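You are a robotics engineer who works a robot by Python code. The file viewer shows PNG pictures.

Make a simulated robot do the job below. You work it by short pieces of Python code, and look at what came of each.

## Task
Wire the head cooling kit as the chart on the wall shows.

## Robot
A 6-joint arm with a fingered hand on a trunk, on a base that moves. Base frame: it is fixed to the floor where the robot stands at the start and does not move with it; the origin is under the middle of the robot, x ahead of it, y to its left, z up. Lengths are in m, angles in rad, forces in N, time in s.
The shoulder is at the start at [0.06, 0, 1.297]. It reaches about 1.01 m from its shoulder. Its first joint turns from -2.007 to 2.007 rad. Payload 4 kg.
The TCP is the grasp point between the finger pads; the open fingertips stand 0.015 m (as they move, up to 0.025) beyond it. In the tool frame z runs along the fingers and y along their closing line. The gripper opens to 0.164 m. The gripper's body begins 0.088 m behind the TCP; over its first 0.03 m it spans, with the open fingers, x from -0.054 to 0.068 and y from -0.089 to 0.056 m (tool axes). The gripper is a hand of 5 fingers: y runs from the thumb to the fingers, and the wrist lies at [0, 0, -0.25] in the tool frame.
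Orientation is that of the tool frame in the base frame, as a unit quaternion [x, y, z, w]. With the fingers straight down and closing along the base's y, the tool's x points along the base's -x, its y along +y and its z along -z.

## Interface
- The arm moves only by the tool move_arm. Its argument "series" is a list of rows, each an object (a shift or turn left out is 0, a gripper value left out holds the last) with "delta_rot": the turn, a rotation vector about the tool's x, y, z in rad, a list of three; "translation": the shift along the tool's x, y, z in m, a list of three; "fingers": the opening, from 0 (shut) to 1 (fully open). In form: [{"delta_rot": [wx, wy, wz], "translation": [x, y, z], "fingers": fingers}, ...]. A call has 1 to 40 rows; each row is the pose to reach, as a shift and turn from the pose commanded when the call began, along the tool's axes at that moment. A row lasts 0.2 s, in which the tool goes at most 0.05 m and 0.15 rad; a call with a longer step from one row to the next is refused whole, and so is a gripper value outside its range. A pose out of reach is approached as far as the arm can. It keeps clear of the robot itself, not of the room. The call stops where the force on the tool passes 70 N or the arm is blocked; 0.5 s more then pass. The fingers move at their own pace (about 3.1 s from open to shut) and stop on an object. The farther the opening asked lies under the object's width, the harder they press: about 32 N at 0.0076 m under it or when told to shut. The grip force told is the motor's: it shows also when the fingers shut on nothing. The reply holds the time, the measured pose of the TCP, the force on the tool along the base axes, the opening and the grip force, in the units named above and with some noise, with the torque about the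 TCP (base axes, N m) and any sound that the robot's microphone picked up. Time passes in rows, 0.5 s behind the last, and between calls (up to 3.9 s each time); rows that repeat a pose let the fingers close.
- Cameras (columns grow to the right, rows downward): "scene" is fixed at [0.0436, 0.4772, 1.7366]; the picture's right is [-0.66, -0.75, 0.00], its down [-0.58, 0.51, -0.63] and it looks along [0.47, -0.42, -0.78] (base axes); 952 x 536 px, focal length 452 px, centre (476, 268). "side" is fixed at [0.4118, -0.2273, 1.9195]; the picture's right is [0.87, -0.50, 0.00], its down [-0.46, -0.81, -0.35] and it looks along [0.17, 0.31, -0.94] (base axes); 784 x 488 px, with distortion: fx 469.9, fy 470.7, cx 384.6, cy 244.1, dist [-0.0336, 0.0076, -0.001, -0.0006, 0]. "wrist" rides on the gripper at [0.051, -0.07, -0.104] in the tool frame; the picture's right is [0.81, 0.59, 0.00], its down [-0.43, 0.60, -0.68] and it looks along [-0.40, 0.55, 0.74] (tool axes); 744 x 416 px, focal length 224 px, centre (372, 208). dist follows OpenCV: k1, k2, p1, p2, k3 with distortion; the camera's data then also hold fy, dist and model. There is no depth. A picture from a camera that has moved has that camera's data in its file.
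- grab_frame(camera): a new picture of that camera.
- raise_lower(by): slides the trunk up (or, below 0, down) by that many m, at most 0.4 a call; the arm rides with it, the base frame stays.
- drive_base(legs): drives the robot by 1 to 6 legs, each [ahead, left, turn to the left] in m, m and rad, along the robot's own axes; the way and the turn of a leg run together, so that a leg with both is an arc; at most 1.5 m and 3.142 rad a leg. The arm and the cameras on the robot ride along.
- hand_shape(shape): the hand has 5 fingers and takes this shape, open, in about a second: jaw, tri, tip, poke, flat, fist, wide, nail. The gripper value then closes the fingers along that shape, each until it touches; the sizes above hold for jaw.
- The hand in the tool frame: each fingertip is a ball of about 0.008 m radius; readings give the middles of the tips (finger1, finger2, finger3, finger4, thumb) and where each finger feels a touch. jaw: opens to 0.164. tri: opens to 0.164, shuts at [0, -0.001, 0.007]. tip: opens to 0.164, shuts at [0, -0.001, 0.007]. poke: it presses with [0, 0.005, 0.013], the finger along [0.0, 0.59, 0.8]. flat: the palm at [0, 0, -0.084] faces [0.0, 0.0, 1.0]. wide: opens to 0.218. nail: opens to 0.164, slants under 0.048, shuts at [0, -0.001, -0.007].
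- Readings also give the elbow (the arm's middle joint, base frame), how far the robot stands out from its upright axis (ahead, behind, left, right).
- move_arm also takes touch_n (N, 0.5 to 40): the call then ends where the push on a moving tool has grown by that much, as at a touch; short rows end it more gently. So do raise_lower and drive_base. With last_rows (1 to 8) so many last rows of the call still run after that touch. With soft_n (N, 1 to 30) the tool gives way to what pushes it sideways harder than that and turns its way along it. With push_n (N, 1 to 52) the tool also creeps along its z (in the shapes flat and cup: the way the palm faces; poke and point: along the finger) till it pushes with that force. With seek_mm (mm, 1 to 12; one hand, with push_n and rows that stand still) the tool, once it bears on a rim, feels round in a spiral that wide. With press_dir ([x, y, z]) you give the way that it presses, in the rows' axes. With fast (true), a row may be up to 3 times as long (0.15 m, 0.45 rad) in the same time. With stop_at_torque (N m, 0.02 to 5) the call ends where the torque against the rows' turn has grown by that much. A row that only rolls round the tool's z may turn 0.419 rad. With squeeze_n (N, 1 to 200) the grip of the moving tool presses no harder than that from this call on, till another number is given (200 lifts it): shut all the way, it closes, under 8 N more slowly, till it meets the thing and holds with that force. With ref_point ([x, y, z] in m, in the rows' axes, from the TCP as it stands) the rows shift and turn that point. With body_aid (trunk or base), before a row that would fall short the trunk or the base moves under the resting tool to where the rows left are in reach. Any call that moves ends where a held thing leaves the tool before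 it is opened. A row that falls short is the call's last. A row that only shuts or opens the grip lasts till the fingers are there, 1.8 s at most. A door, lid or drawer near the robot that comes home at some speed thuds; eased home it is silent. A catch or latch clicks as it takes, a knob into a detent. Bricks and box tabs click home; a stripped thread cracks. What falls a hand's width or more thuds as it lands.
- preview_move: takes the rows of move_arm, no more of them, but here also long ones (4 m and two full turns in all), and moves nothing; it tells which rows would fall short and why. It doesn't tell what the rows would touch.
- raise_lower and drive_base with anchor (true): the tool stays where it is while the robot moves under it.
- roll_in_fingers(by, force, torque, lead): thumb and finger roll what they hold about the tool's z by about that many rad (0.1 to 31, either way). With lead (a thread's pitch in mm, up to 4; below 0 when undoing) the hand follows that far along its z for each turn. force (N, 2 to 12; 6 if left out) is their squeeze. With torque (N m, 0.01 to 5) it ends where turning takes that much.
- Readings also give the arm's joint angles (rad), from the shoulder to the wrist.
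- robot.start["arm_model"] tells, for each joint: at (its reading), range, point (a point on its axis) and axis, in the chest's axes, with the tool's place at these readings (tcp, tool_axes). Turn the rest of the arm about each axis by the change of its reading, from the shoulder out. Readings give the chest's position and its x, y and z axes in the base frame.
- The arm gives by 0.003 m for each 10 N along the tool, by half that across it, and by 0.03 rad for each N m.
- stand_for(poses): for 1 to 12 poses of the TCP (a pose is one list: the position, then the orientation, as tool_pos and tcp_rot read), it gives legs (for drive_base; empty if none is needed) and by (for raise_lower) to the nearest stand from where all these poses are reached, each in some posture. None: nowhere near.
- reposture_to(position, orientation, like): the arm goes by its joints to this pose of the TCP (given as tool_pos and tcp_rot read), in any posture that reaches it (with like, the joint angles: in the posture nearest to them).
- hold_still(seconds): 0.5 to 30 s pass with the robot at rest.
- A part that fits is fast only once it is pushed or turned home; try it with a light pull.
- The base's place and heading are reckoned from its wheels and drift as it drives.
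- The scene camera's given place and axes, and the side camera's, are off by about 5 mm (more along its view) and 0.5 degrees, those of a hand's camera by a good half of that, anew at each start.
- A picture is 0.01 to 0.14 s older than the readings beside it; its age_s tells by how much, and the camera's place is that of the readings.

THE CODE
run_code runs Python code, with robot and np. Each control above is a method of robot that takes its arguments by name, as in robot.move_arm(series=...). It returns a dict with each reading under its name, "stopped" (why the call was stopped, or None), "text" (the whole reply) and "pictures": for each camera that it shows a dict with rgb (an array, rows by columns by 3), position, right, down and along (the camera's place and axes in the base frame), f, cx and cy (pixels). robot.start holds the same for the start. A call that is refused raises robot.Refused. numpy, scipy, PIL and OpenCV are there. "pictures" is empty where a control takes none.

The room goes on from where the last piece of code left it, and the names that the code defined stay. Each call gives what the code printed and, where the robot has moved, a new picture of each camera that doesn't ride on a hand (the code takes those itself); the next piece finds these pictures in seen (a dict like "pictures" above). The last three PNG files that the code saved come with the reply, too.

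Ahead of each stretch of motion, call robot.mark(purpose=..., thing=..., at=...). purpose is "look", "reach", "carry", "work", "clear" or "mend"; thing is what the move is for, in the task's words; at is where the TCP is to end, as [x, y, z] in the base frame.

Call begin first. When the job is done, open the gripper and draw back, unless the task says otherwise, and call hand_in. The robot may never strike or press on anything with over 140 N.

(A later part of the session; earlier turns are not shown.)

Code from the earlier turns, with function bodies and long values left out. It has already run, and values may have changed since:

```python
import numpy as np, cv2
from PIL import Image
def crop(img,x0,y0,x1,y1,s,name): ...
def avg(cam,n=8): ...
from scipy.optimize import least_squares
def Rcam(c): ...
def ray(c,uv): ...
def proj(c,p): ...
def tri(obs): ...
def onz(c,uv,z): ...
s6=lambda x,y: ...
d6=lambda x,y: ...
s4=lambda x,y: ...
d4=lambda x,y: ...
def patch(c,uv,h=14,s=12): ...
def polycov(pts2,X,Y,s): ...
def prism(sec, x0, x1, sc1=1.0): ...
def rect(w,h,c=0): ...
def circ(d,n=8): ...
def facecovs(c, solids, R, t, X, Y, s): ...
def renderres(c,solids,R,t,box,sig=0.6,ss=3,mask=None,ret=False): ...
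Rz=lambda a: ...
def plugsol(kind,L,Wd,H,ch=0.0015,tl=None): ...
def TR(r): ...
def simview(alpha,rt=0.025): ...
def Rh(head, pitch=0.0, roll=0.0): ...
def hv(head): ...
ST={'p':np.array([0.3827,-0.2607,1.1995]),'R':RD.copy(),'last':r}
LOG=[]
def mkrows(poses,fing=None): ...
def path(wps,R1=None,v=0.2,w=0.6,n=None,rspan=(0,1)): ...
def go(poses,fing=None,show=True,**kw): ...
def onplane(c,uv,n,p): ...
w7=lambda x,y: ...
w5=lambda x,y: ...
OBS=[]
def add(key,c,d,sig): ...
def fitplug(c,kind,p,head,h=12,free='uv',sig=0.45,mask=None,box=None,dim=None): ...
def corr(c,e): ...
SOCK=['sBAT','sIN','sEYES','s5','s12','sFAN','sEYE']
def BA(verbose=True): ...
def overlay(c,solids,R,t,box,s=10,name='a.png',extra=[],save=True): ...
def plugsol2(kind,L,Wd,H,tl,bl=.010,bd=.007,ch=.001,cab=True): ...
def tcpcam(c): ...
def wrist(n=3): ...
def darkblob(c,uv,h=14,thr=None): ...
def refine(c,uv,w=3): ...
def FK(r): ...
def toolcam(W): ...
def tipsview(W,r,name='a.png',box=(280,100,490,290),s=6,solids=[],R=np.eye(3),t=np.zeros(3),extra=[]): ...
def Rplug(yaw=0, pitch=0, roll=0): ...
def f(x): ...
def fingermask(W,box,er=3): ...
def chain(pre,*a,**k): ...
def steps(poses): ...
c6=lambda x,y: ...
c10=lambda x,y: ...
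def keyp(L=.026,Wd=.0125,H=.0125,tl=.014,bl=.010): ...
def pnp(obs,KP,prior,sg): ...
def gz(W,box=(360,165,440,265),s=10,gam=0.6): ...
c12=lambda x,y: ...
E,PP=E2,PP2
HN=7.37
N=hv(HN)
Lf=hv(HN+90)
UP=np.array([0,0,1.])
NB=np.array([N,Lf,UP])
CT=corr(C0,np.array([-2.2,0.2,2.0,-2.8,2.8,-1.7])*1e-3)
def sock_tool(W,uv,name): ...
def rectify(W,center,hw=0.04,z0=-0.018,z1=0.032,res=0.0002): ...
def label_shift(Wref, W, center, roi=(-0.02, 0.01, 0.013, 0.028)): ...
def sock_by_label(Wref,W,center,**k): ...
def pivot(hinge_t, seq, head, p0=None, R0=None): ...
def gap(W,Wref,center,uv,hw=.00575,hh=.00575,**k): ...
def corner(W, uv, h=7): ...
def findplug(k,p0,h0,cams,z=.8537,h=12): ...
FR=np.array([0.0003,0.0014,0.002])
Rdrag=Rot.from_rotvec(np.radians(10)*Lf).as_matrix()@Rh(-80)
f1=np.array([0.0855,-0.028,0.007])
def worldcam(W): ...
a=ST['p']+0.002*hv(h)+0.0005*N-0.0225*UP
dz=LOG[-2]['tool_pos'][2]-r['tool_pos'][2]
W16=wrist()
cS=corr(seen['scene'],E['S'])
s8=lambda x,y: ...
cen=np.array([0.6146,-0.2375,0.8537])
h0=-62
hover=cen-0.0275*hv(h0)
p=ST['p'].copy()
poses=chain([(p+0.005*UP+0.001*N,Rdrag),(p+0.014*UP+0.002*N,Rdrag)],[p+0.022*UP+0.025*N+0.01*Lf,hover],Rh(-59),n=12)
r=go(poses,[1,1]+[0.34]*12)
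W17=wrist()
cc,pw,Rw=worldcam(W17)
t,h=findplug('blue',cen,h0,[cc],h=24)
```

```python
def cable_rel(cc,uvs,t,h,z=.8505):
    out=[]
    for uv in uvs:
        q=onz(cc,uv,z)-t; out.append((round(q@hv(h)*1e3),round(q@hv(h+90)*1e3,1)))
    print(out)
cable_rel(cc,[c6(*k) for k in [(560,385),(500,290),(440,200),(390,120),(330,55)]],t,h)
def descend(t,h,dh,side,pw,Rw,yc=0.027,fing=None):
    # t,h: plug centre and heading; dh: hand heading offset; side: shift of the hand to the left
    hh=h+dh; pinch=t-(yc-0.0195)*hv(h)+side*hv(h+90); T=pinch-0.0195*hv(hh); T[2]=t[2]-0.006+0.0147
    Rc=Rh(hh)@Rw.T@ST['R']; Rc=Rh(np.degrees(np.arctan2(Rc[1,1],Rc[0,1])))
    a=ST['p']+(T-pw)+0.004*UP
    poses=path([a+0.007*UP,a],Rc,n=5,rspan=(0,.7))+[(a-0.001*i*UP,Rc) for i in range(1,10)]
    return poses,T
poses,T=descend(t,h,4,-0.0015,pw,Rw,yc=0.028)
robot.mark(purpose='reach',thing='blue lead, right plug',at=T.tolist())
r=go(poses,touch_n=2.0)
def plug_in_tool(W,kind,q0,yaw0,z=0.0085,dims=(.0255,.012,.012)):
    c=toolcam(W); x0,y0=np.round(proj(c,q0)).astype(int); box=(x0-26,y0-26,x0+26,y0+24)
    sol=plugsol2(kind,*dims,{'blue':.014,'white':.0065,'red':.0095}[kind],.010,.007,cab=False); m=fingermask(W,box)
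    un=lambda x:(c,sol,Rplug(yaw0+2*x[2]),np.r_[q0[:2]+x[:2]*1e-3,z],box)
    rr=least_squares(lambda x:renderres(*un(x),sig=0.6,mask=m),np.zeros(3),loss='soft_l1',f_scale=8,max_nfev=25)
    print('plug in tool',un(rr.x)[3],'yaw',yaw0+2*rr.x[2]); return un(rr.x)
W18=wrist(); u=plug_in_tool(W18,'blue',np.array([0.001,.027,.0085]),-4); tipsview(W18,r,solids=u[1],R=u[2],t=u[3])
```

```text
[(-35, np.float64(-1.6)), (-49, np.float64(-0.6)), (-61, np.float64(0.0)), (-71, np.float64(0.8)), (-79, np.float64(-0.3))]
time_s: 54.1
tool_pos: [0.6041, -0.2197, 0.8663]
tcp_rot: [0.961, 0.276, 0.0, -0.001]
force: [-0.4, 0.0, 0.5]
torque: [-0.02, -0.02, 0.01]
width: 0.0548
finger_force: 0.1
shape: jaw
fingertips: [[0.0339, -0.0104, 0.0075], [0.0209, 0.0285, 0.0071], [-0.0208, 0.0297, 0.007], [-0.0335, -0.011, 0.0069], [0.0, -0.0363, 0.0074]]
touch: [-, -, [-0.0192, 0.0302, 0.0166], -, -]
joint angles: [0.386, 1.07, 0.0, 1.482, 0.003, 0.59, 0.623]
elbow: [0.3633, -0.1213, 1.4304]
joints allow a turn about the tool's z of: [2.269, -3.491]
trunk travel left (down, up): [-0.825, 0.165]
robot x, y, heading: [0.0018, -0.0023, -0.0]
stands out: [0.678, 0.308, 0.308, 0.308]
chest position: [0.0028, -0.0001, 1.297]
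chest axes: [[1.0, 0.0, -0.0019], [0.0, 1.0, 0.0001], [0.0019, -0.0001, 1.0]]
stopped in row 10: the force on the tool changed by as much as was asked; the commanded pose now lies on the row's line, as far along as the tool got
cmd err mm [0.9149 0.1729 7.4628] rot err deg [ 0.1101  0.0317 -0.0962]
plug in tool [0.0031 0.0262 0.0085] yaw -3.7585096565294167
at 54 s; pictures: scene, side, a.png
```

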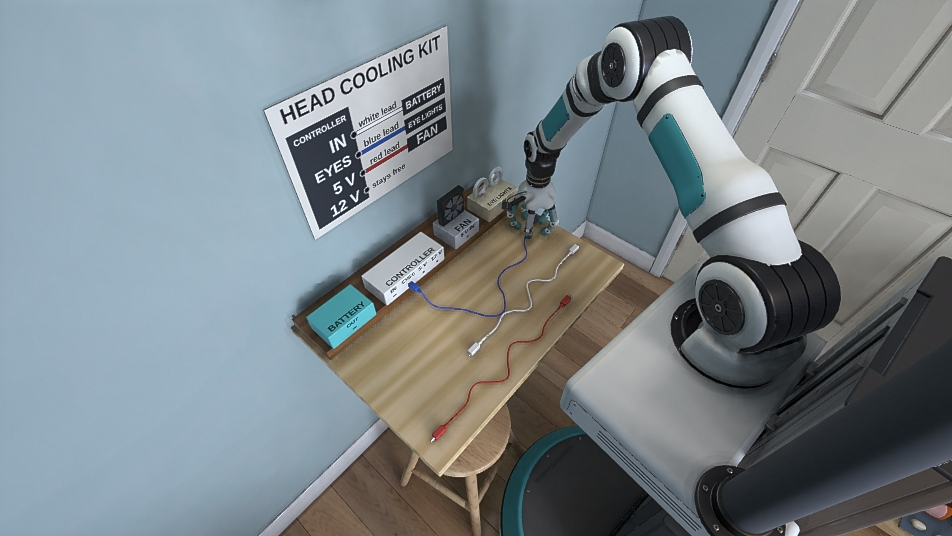

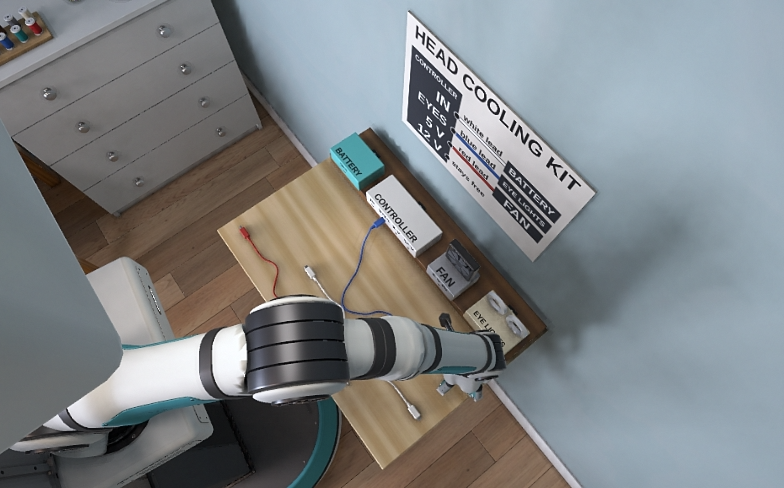

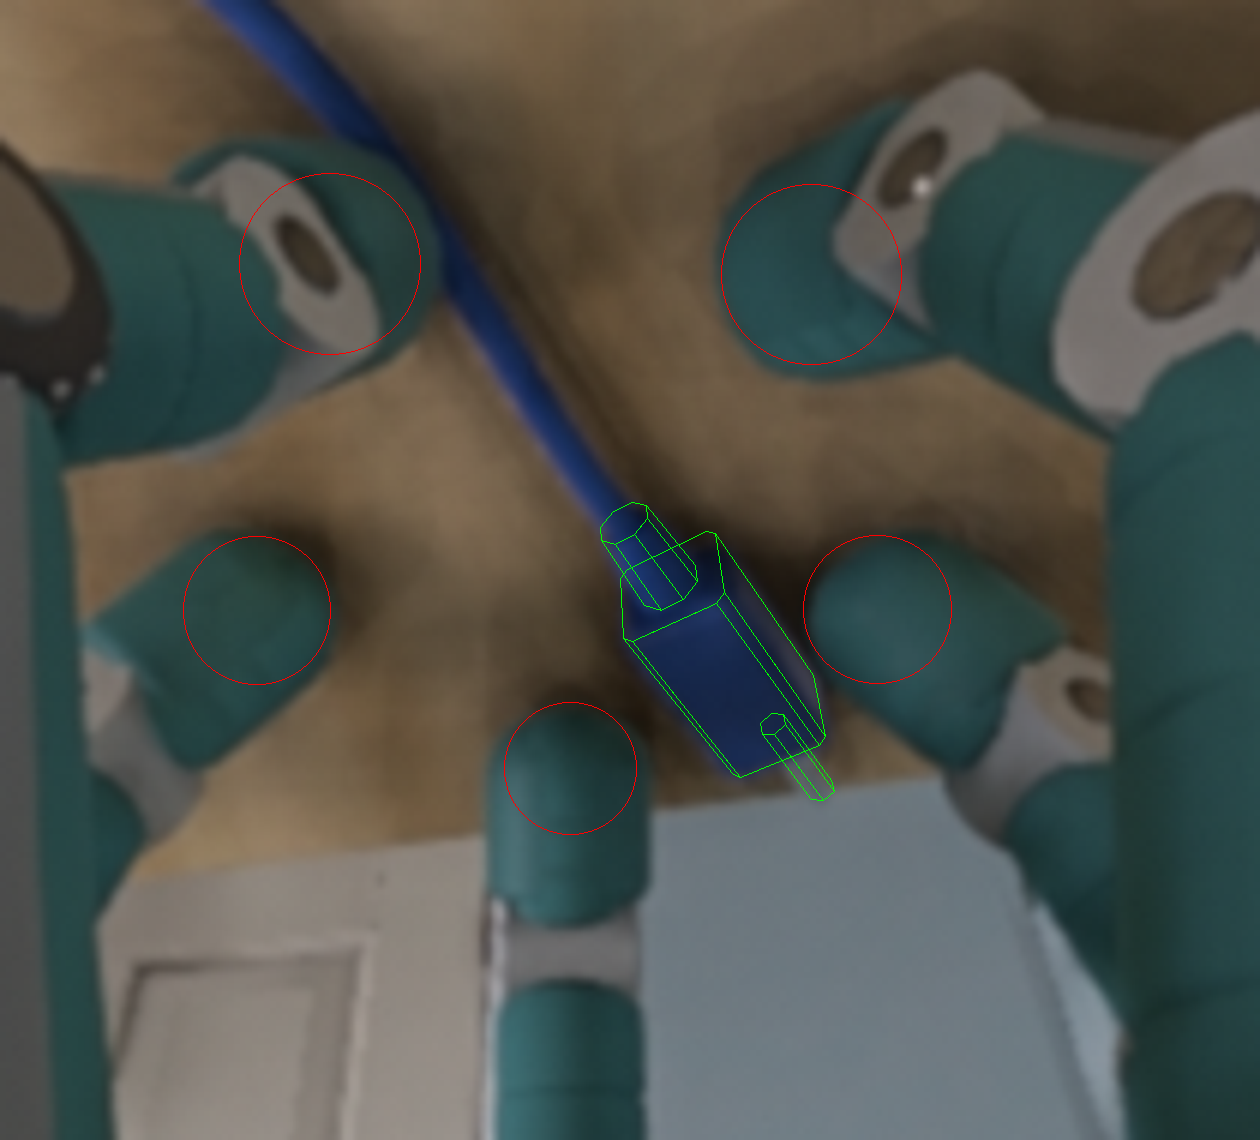

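```python
def pinch(dx,dy,final=0.115,lift=True):
    p=ST['p'].copy(); R=ST['R']; X,Y=R[:,0],R[:,1]
    a=p+dx*X+dy*Y+0.0005*UP
    poses=[(a,R),(a,R),(a+0.0013*Y,R),(a+0.0027*Y+0.0003*UP,R),(a+0.003*Y+0.002*UP,R),(a+0.003*Y+0.006*UP,R),(a+0.003*Y+0.011*UP,R),(a+0.003*Y+0.015*UP,R)]
    return go(poses,[0.31,0.19,0.155]+[final]*5)
robot.mark(purpose='reach',thing='blue lead, right plug',at=ST['p'].tolist())
r=pinch(0.0012,-0.0005)
W19=wrist(); gz(W19,s=12).save('a.png')
```

```text
time_s: 57.0
tool_pos: [0.6059, -0.2196, 0.8816]
tcp_rot: [0.961, 0.276, 0.0, -0.001]
force: [0.1, 0.0, 0.3]
torque: [0.01, 0.0, 0.01]
width: 0.0179
finger_force: 0.1
shape: jaw
fingertips: [[0.0151, -0.0047, 0.0062], [0.013, 0.0147, 0.0078], [-0.0143, 0.0136, 0.0084], [-0.0151, -0.0052, 0.006], [-0.0005, -0.0194, 0.0081]]
touch: [-, [0.007, 0.0151, 0.0077], [-0.0075, 0.0137, 0.0071], -, -]
joint angles: [0.386, 1.04, 0.0, 1.489, 0.005, 0.613, 0.621]
elbow: [0.3617, -0.1203, 1.4431]
joints allow a turn about the tool's z of: [2.269, -3.491]
trunk travel left (down, up): [-0.825, 0.165]
robot x, y, heading: [0.0018, -0.0023, -0.0]
stands out: [0.668, 0.308, 0.308, 0.308]
chest position: [0.0029, -0.0, 1.2971]
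chest axes: [[1.0, 0.0, -0.002], [0.0, 1.0, 0.0001], [0.002, -0.0001, 1.0]]
cmd err mm [-0.5462  1.5783 -0.2   ] rot err deg [ 0.1101  0.0317 -0.0962]
at 57 s; pictures: scene, side, a.png
```

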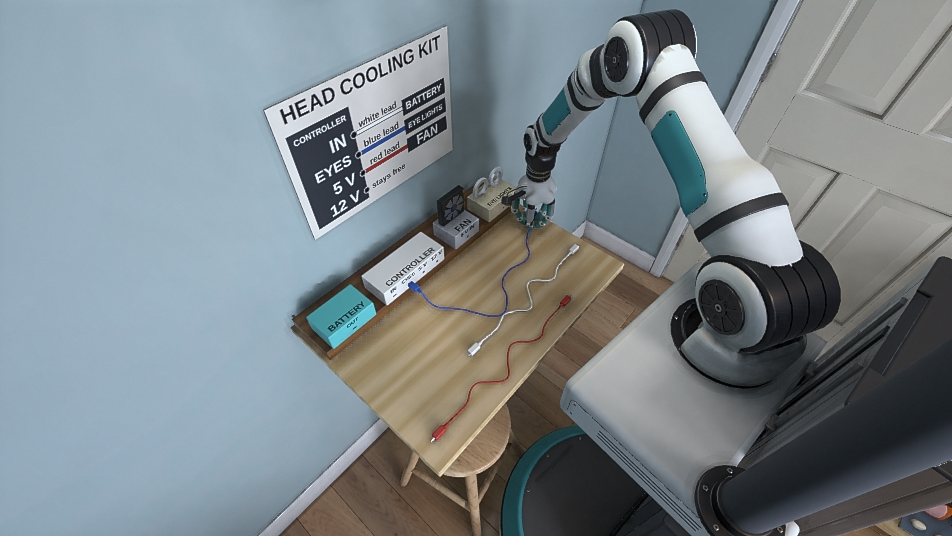

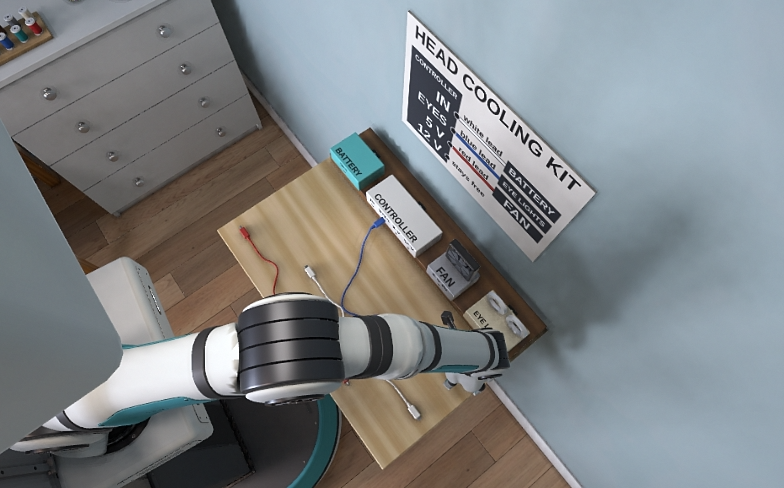

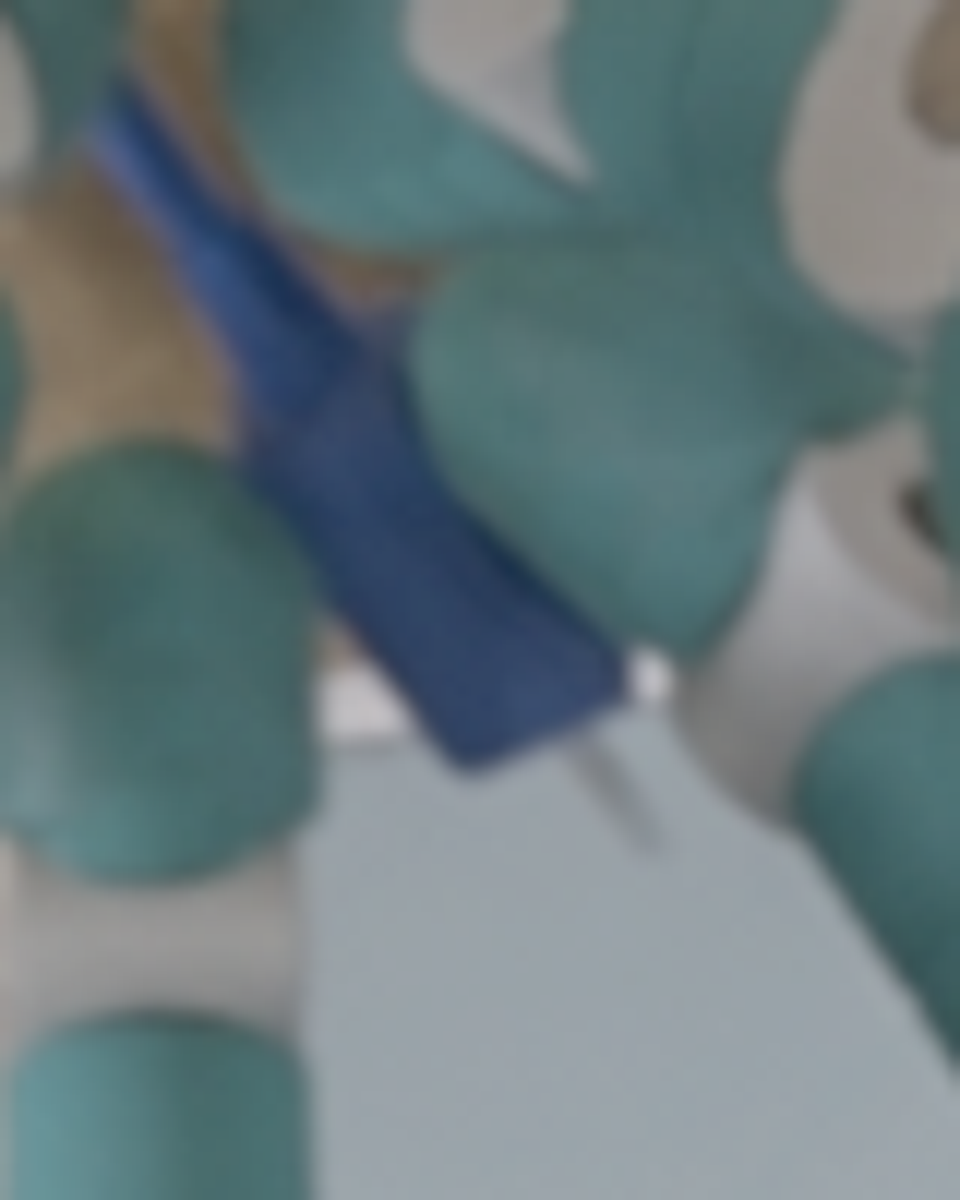

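```python
KB=keyp(.0255,.012,.012,.014,.010)
o={'tip':(c12(660,855),.6),'ftf':(c12(463,782),.5),'rtf':(c12(245,470),1.2),'boot':(c12(205,245),1),'ftn':(c12(620,708),1.5)}
Rp,tp=pnp(o,KB,np.array([0,9.5,0,0,0]),np.array([1.5,1.5,10,15,3]))
sk=PP['sEYE']+FR
goal=sk-0.066*N+0.006*Lf+0.005*UP
p=ST['p'].copy(); print(.6496-p@N)
robot.mark(purpose='carry',thing='blue lead, right plug',at=goal.tolist())
poses=path([p-0.006*N+0.014*UP+0.008*Lf,sk-0.082*N+0.0*Lf+0.006*UP,goal],Rh(HN+1),n=14,rspan=(0,.9)); print(steps(poses),[round(.6496-q@N,3) for q,_ in poses])
r=go(poses)
W20=wrist(); gz(W20,s=12).save('a.png'); crop(W20['rgb'],0,0,744,416,2,'c.png')
```

```text
c mm [-0.146  25.8397  9.8371] ypr [-0.5769 11.4266 -0.8092] sd [0.6342 1.1619 1.2581 1.0118 1.7152 2.5726] tip [-0.0004  0.0521  0.0045] res [ 0.2 -0.3 -0.2  0.2 -1.1  0.6  0.8 -0.4  0.5 -0.  -0.   0.2 -0.1  0.8 -0.3]
0.07653593112063195
(np.float64(0.006278295176932473), np.float64(0.1223125982209772)) [np.float64(0.077), np.float64(0.078), np.float64(0.08), np.float64(0.082), np.float64(0.083), np.float64(0.083), np.float64(0.082), np.float64(0.082), np.float64(0.082), np.float64(0.08), np.float64(0.074), np.float64(0.07), np.float64(0.067), np.float64(0.066)]
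time_s: 60.4
tool_pos: [0.6132, -0.1852, 0.902]
tcp_rot: [0.653, 0.757, 0.0, -0.003]
force: [0.2, -0.5, 0.2]
torque: [-0.02, 0.01, -0.01]
width: 0.0187
finger_force: 0.0
shape: jaw
fingertips: [[0.016, -0.005, 0.0059], [0.0117, 0.014, 0.0075], [-0.0119, 0.0144, 0.0066], [-0.0158, -0.0065, 0.007], [-0.0002, -0.0184, 0.0069]]
touch: [-, [0.0072, 0.0137, 0.0063], [-0.0075, 0.0141, 0.0075], -, -]
joint angles: [0.325, 0.981, 0.0, 1.539, 0.003, 0.623, -0.476]
elbow: [0.3592, -0.0987, 1.4603]
joints allow a turn about the tool's z of: [3.491, -2.443]
trunk travel left (down, up): [-0.825, 0.165]
robot x, y, heading: [0.0018, -0.0023, -0.0]
stands out: [0.672, 0.308, 0.308, 0.308]
chest position: [0.003, 0.0002, 1.2971]
chest axes: [[1.0, 0.0, -0.0021], [0.0, 1.0, -0.0001], [0.0021, 0.0001, 1.0]]
cmd err mm [ 0.3702 -0.2125 -1.188 ] rot err deg [0.2248 0.2602 0.0669]
at 60 s; pictures: scene, side, a.png, c.png
```

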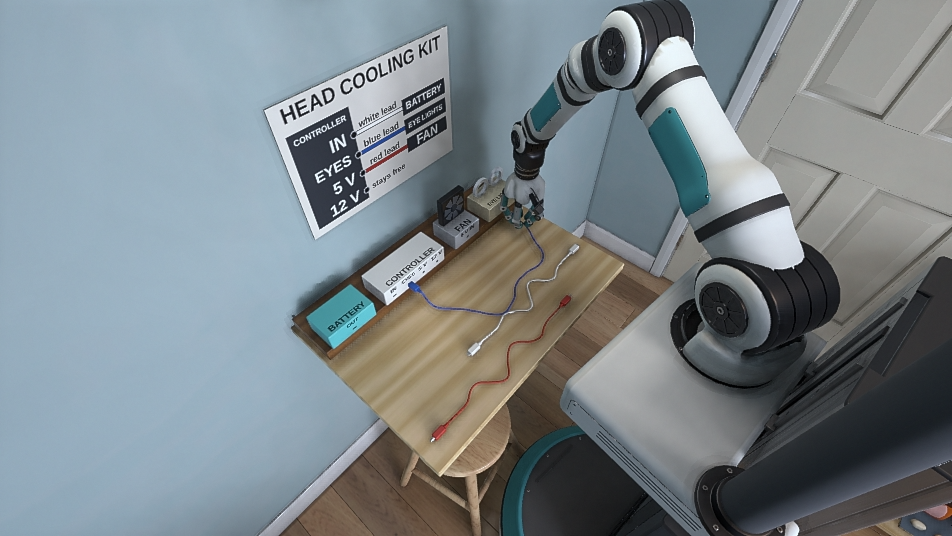

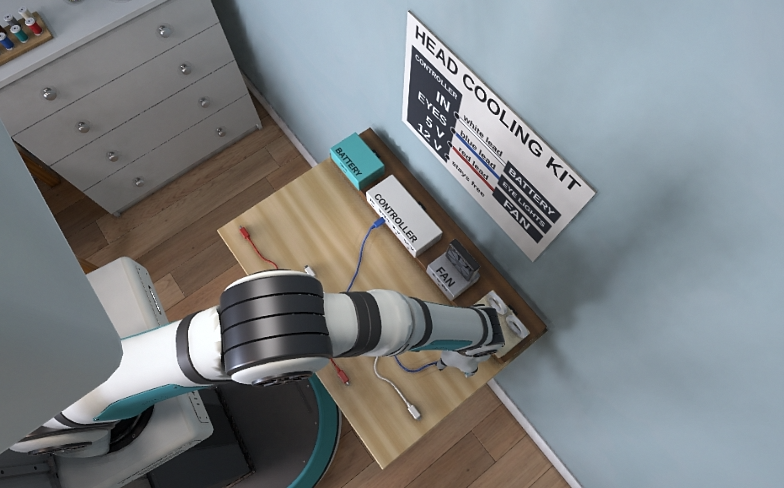

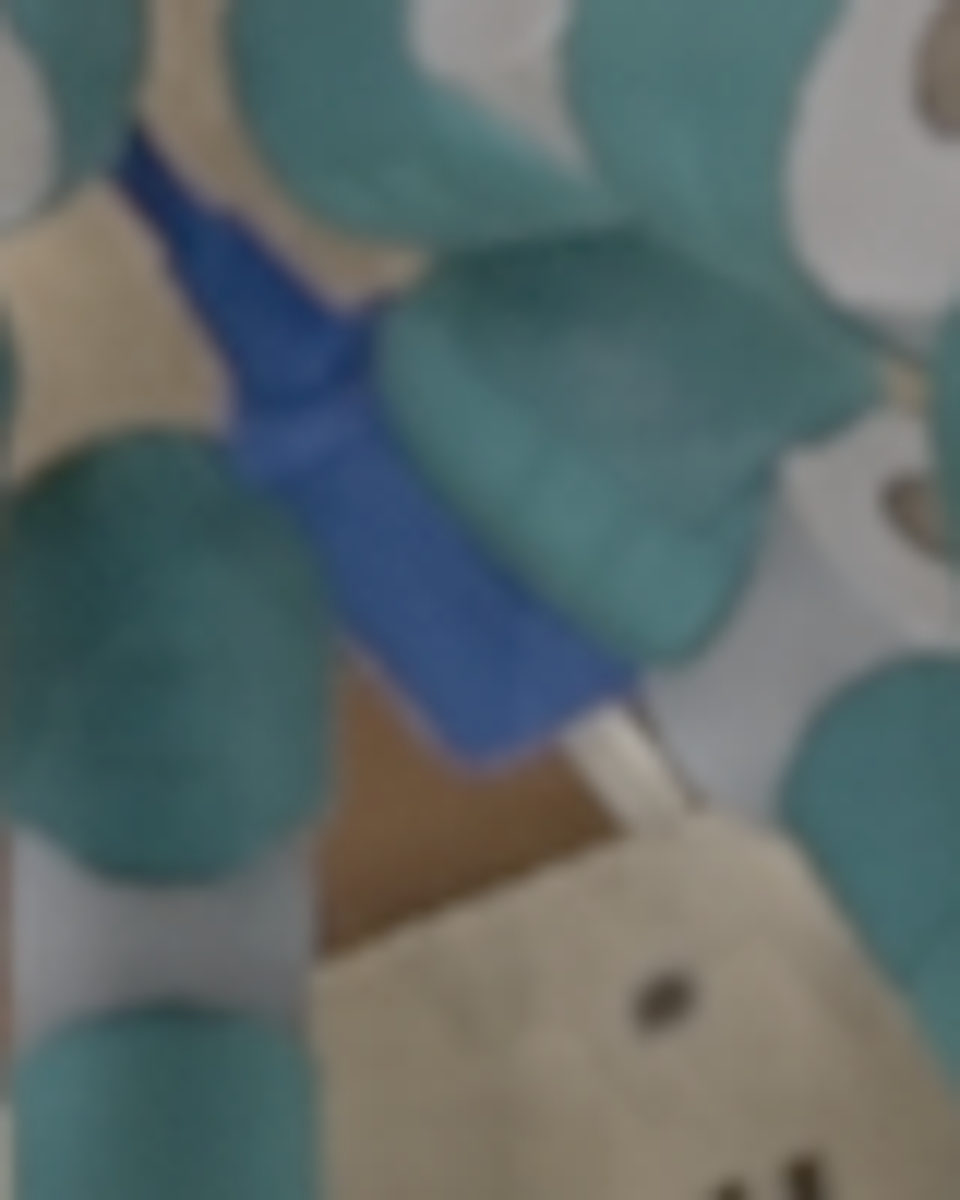

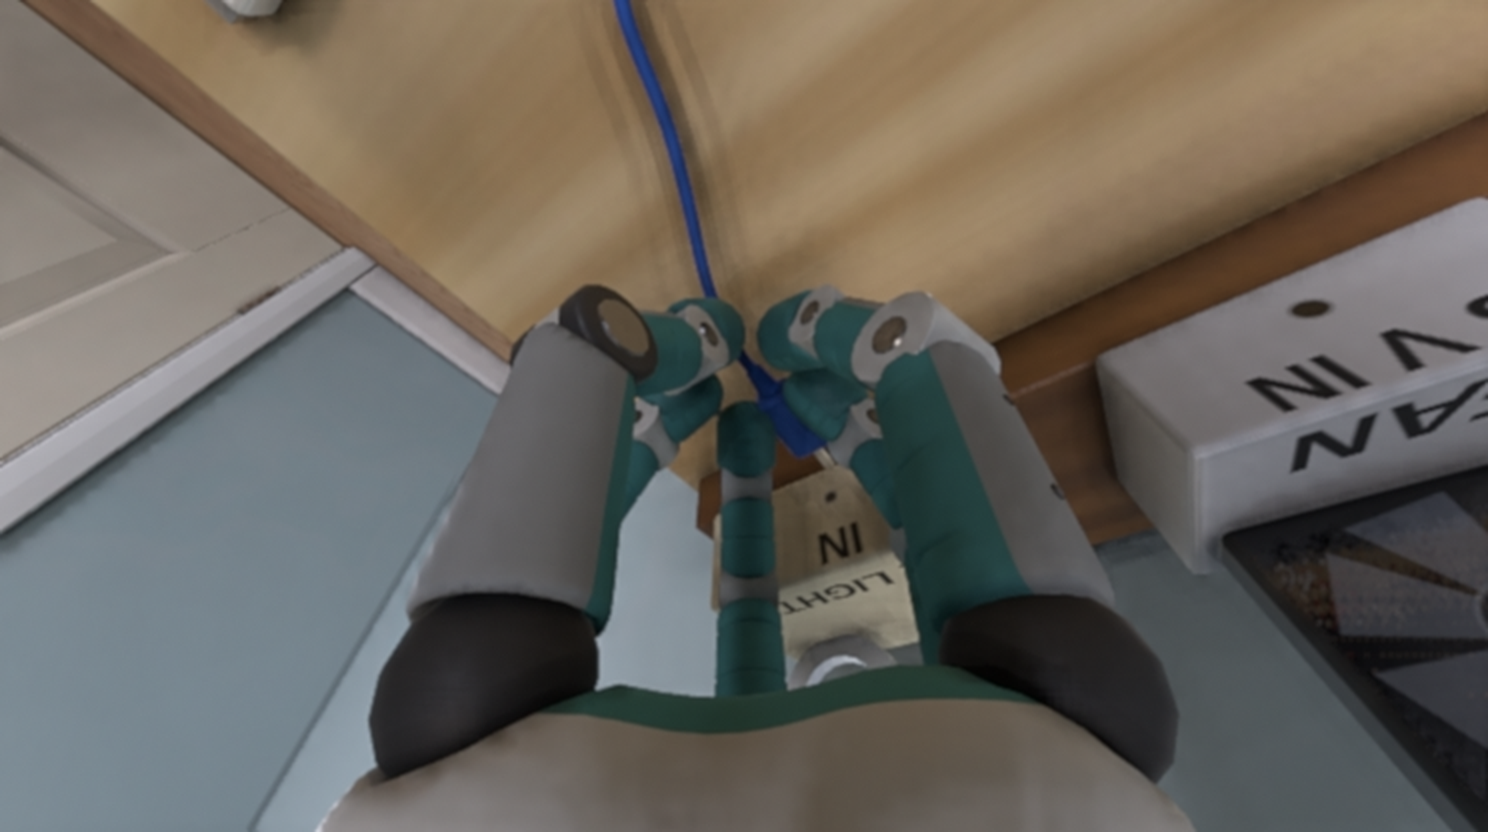

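```python
o={'tip':(c12(680,836),1.),'ftf':(c12(478,780),.5),'rtf':(c12(243,470),1.2),'boot':(c12(200,228),1),'ftn':(c12(630,692),1.5)}
Rp,tp=pnp(o,KB,np.array([0,9.,0,0,0]),np.array([1.5,1.2,10,15,3])); tip=Rp@KB['tip']+tp
add('W',W20,{'sEYE':c12(664,1000),'sFAN':darkblob(W20,(655,154),14)},.4); print(OBS[-1][3],proj(corr(W20,E['W']),PP['sFAN']))
add('W',W20,{'fan_tfr':(598,224)},1.5)
E2,g2,PP2=BA(False); print(E2['W']*1e3,{k:PP2[k]-PP[k] for k in SOCK}); E,PP=E2,PP2
st,sw20=sock_tool(W20,c12(664,1000),'sEYE'); R_=TR(r)[1]
los=tip-CT['position']; los/=np.linalg.norm(los)
d=R_@(st-0.0055*los-tip); print(st,NB@d)
goal=ST['p']+d+0.001*UP
robot.mark(purpose='carry',thing='blue lead, right plug',at=goal.tolist())
r=go(path([goal],n=4))
W21=wrist(); gz(W21,s=12).save('a.png')
Image.fromarray(np.vstack([rectify(W,sw20) for W in (W20,W21)])).resize((800,1000)).save('b.png')
RO=(-0.008,0.008,0.013,0.028)
s_,d_,m_=sock_by_label(W20,W21,sw20,roi=RO); print(s_,d_,m_,(proj(CT,s_)-[360,165])*12)
```

```text
c mm [ 0.8816 24.7312  8.9948] ypr [ 1.3734 11.2758 -1.3176] sd [0.5591 1.0042 1.0612 1.2101 2.1092 2.6641] tip [0.0015 0.051  0.0038] res [ 0.2  0.4 -0.3 -0.6 -0.9  0.3  0.6  0.5  0.7  0.1  0.4 -0.   0.1  0.8 -0.4]
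[655.2846 154.6229] [652.9913 156.0969]
[-1.8933  0.1601  1.4142 -3.1956  2.6591 -1.2244] {'sBAT': array([ 0.0001,  0.    , -0.    ]), 'sIN': array([-0.    ,  0.0003, -0.    ]), 'sEYES': array([-0.    ,  0.0002, -0.    ]), 's5': array([-0.0001,  0.0003, -0.    ]), 's12': array([-0.0001,  0.0003, -0.    ]), 'sFAN': array([-0.0002,  0.0005,  0.    ]), 'sEYE': array([-0.0003,  0.0004, -0.    ])}
[-0.0082  0.0672  0.0061] [ 0.0124 -0.0079  0.0011]
time_s: 61.5
tool_pos: [0.6252, -0.1901, 0.9047]
tcp_rot: [0.654, 0.757, 0.0, -0.003]
force: [-0.5, -0.1, -0.1]
torque: [-0.01, 0.0, 0.0]
width: 0.019
finger_force: 0.0
shape: jaw
fingertips: [[0.016, -0.005, 0.0059], [0.0117, 0.014, 0.0075], [-0.0119, 0.0144, 0.0066], [-0.0158, -0.0065, 0.007], [-0.0002, -0.0184, 0.0069]]
touch: [-, [0.0068, 0.0131, 0.0067], [-0.0068, 0.0138, 0.006], -, -]
joint angles: [0.326, 1.005, 0.0, 1.482, 0.003, 0.658, -0.476]
elbow: [0.36, -0.0992, 1.4534]
joints allow a turn about the tool's z of: [3.491, -2.443]
trunk travel left (down, up): [-0.825, 0.165]
robot x, y, heading: [0.0018, -0.0023, -0.0]
stands out: [0.685, 0.308, 0.308, 0.308]
chest position: [0.0029, 0.0002, 1.2971]
chest axes: [[1.0, 0.0, -0.002], [0.0, 1.0, -0.0001], [0.002, 0.0001, 1.0]]
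cmd err mm [-0.9718  1.1331 -0.6019] rot err deg [ 0.2246  0.2601 -0.0199]
[0.     0.0537 0.0065] [-0.      0.0004  0.0024] 0.9776064 [676.2504 840.3106]
at 62 s; pictures: scene, side, a.png, b.png
```

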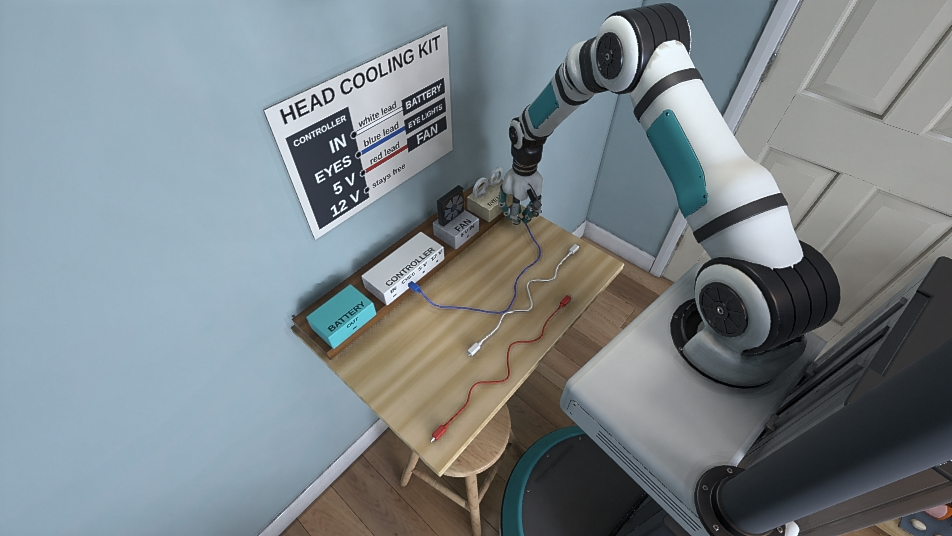

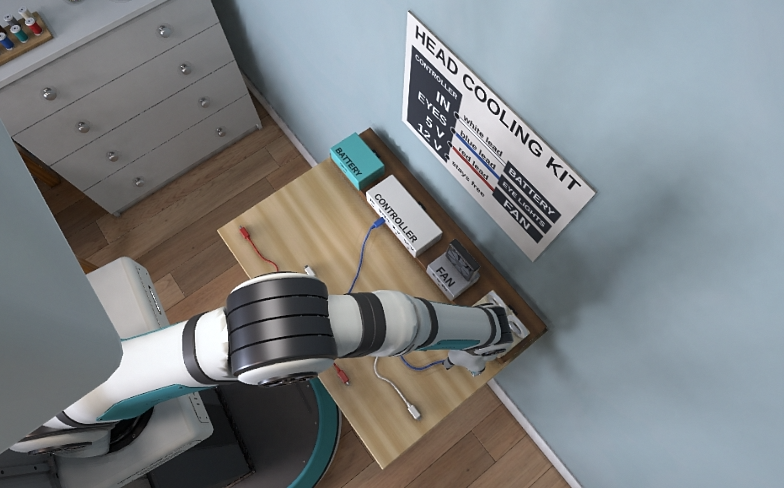

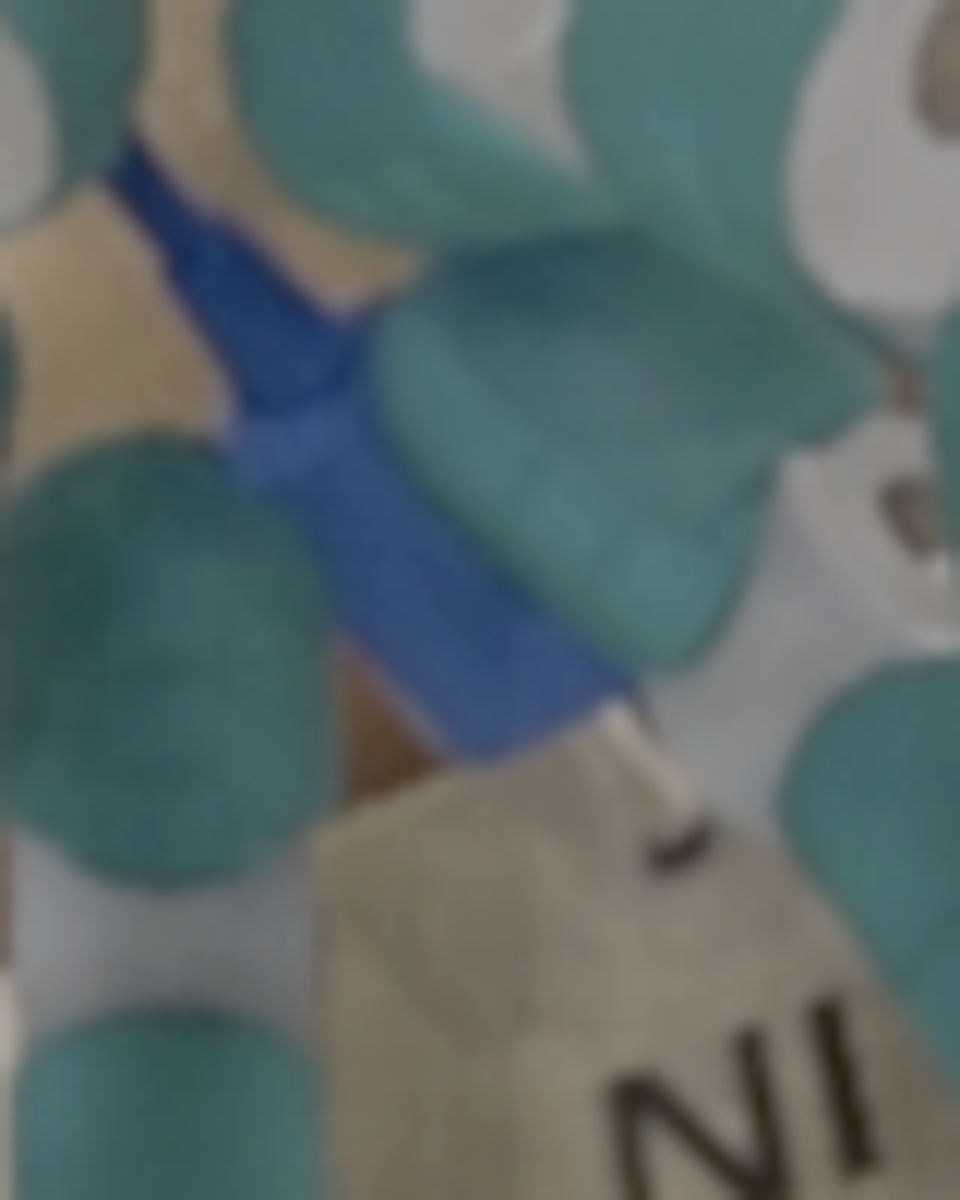

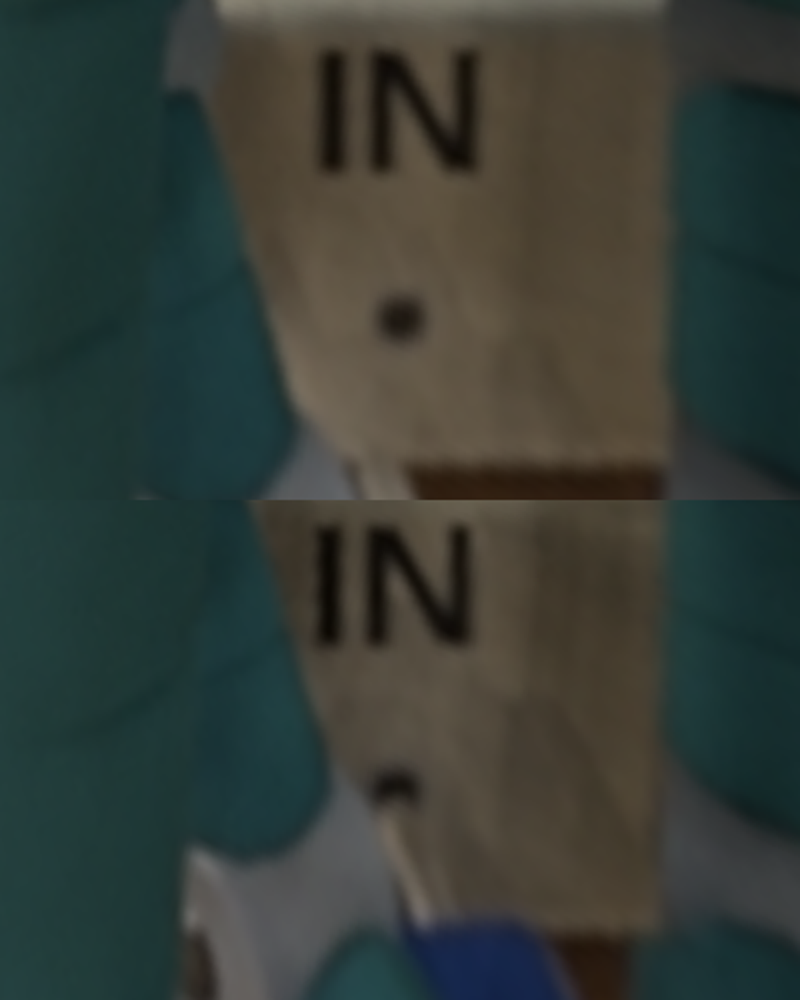

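```python
def touch_in(dl,dz,los,n=13,step=0.0009):
    lw=ST['R']@los; a=ST['p']+dl*Lf+dz*UP
    return go([(a+lw*step*i,ST['R']) for i in range(1,n+1)],touch_n=1.5)
robot.mark(purpose='work',thing='blue plug into the eye lights socket',at=(ST['p']+0.004*N-0.002*UP).tolist())
r=touch_in(0.0002,0.0014,los)
W22=wrist(); gz(W22,s=12).save('a.png')
Image.fromarray(np.vstack([rectify(W,sw20) for W in (W21,W22)])).resize((800,1000)).save('b.png')
s_,d_,m_=sock_by_label(W20,W22,sw20,roi=RO); print(s_,d_,m_,(proj(CT,s_)-[360,165])*12)
```

```text
time_s: 63.5
tool_pos: [0.6289, -0.1915, 0.9043]
tcp_rot: [0.654, 0.757, 0.0, -0.002]
force: [-0.4, 1.0, 0.2]
torque: [0.02, -0.02, -0.02]
width: 0.0185
finger_force: 0.1
shape: jaw
fingertips: [[0.016, -0.005, 0.0059], [0.0117, 0.014, 0.0075], [-0.0119, 0.0144, 0.0066], [-0.0158, -0.0065, 0.007], [-0.0002, -0.0184, 0.0069]]
touch: [-, [0.0072, 0.0143, 0.0073], [-0.0064, 0.0138, 0.006], -, -]
joint angles: [0.326, 1.014, 0.0, 1.468, 0.005, 0.663, -0.476]
elbow: [0.3611, -0.1049, 1.4501]
joints allow a turn about the tool's z of: [3.491, -2.443]
trunk travel left (down, up): [-0.825, 0.165]
robot x, y, heading: [0.0018, -0.0023, -0.0]
stands out: [0.688, 0.308, 0.308, 0.308]
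chest position: [0.0028, 0.0002, 1.2971]
chest axes: [[1.0, 0.0, -0.002], [0.0, 1.0, -0.0001], [0.002, 0.0001, 1.0]]
stopped in row 7: the force on the tool changed by as much as was asked; the commanded pose now lies on the row's line, as far along as the tool got
cmd err mm [-6.0689  1.5362  5.0171] rot err deg [ 0.1497  0.1734 -0.0199]
[0.0007 0.0511 0.0059] [-0.      0.0004  0.001 ] 0.9825365 [666.5208 820.1856]
at 63 s; pictures: scene, side, a.png, b.png
```

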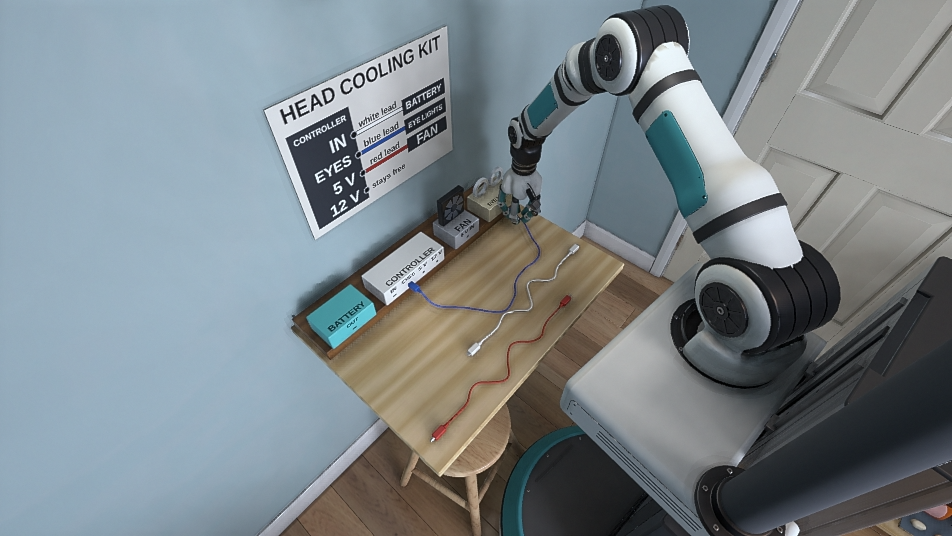

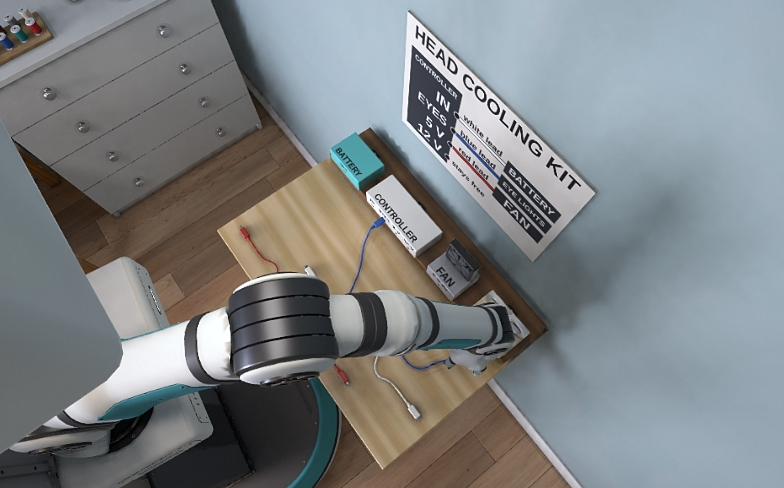

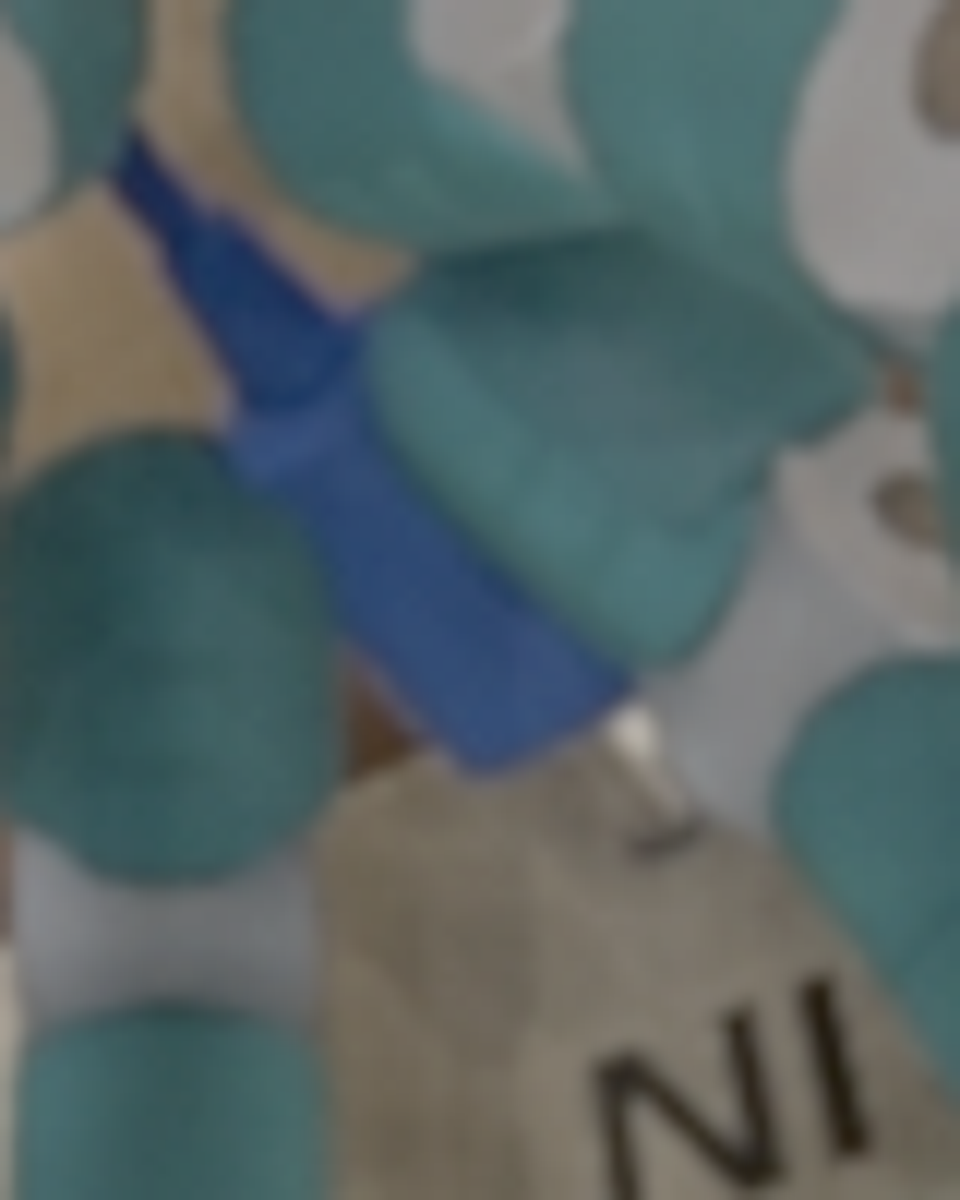

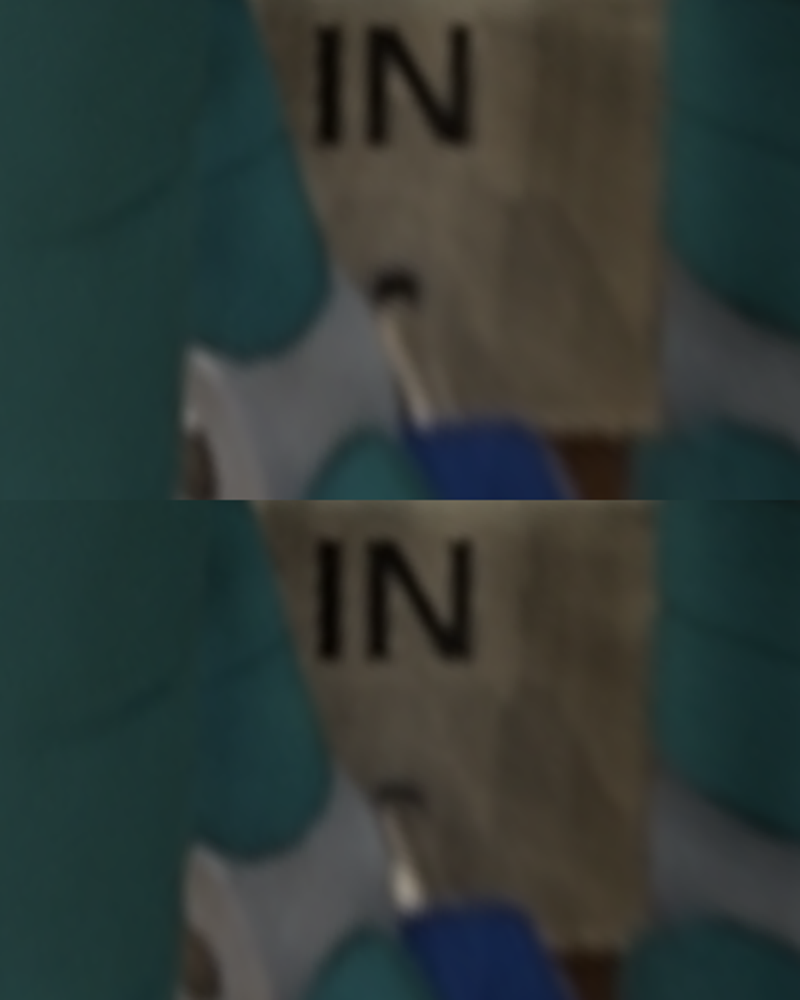

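```python
Hg=np.array([0.0,0.013,0.0065])
seq=[(1,0,0),(1.5,1,0),(2,2.3,0),(2.7,3.6,0),(3.5,4.8,0),(4.4,5.6,1),(5.4,5.8,3),(6.4,5.8,5.5),(7.4,5.8,8),(8.2,5.8,10)]
poses=pivot(Hg,seq,HN)
robot.mark(purpose='work',thing='blue plug into the eye lights socket',at=poses[-1][0].tolist())
r=go(poses,touch_n=7)
W23=wrist(); gz(W23,s=12).save('a.png')
s_,d_,m_=sock_by_label(W20,W23,sw20,roi=RO); print(s_,d_,m_,(proj(CT,s_)-[360,165])*12)
```

```text
time_s: 66.0
tool_pos: [0.6346, -0.1904, 0.9071]
tcp_rot: [0.652, 0.754, 0.062, 0.052]
force: [-5.6, -0.3, -2.2]
torque: [-0.05, 0.21, 0.0]
width: 0.0197
finger_force: 0.2
shape: jaw
fingertips: [[0.016, -0.005, 0.0059], [0.0117, 0.014, 0.0075], [-0.0119, 0.0144, 0.0066], [-0.0158, -0.0065, 0.007], [-0.0002, -0.0184, 0.0055]]
touch: [-, [0.0069, 0.0137, 0.0072], [-0.0071, 0.0139, 0.0074], -, -]
joint angles: [0.353, 0.955, 0.0, 1.599, 0.183, 0.45, -0.656]
elbow: [0.3489, -0.1086, 1.4667]
joints allow a turn about the tool's z of: [3.665, -2.269]
trunk travel left (down, up): [-0.825, 0.165]
robot x, y, heading: [0.0018, -0.0023, -0.0]
stands out: [0.686, 0.308, 0.308, 0.308]
chest position: [0.0017, -0.0001, 1.2965]
chest axes: [[1.0, 0.0, -0.0015], [0.0, 1.0, 0.0001], [0.0015, -0.0001, 1.0]]
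cmd err mm [-1.5087  0.1676 -0.6442] rot err deg [ 0.2057  0.7552 -0.0451]
[0.001  0.0427 0.0149] [-0.      0.0004  0.0024] 0.8917834 [585.3538 636.5493]
at 66 s; pictures: scene, side, a.png
```

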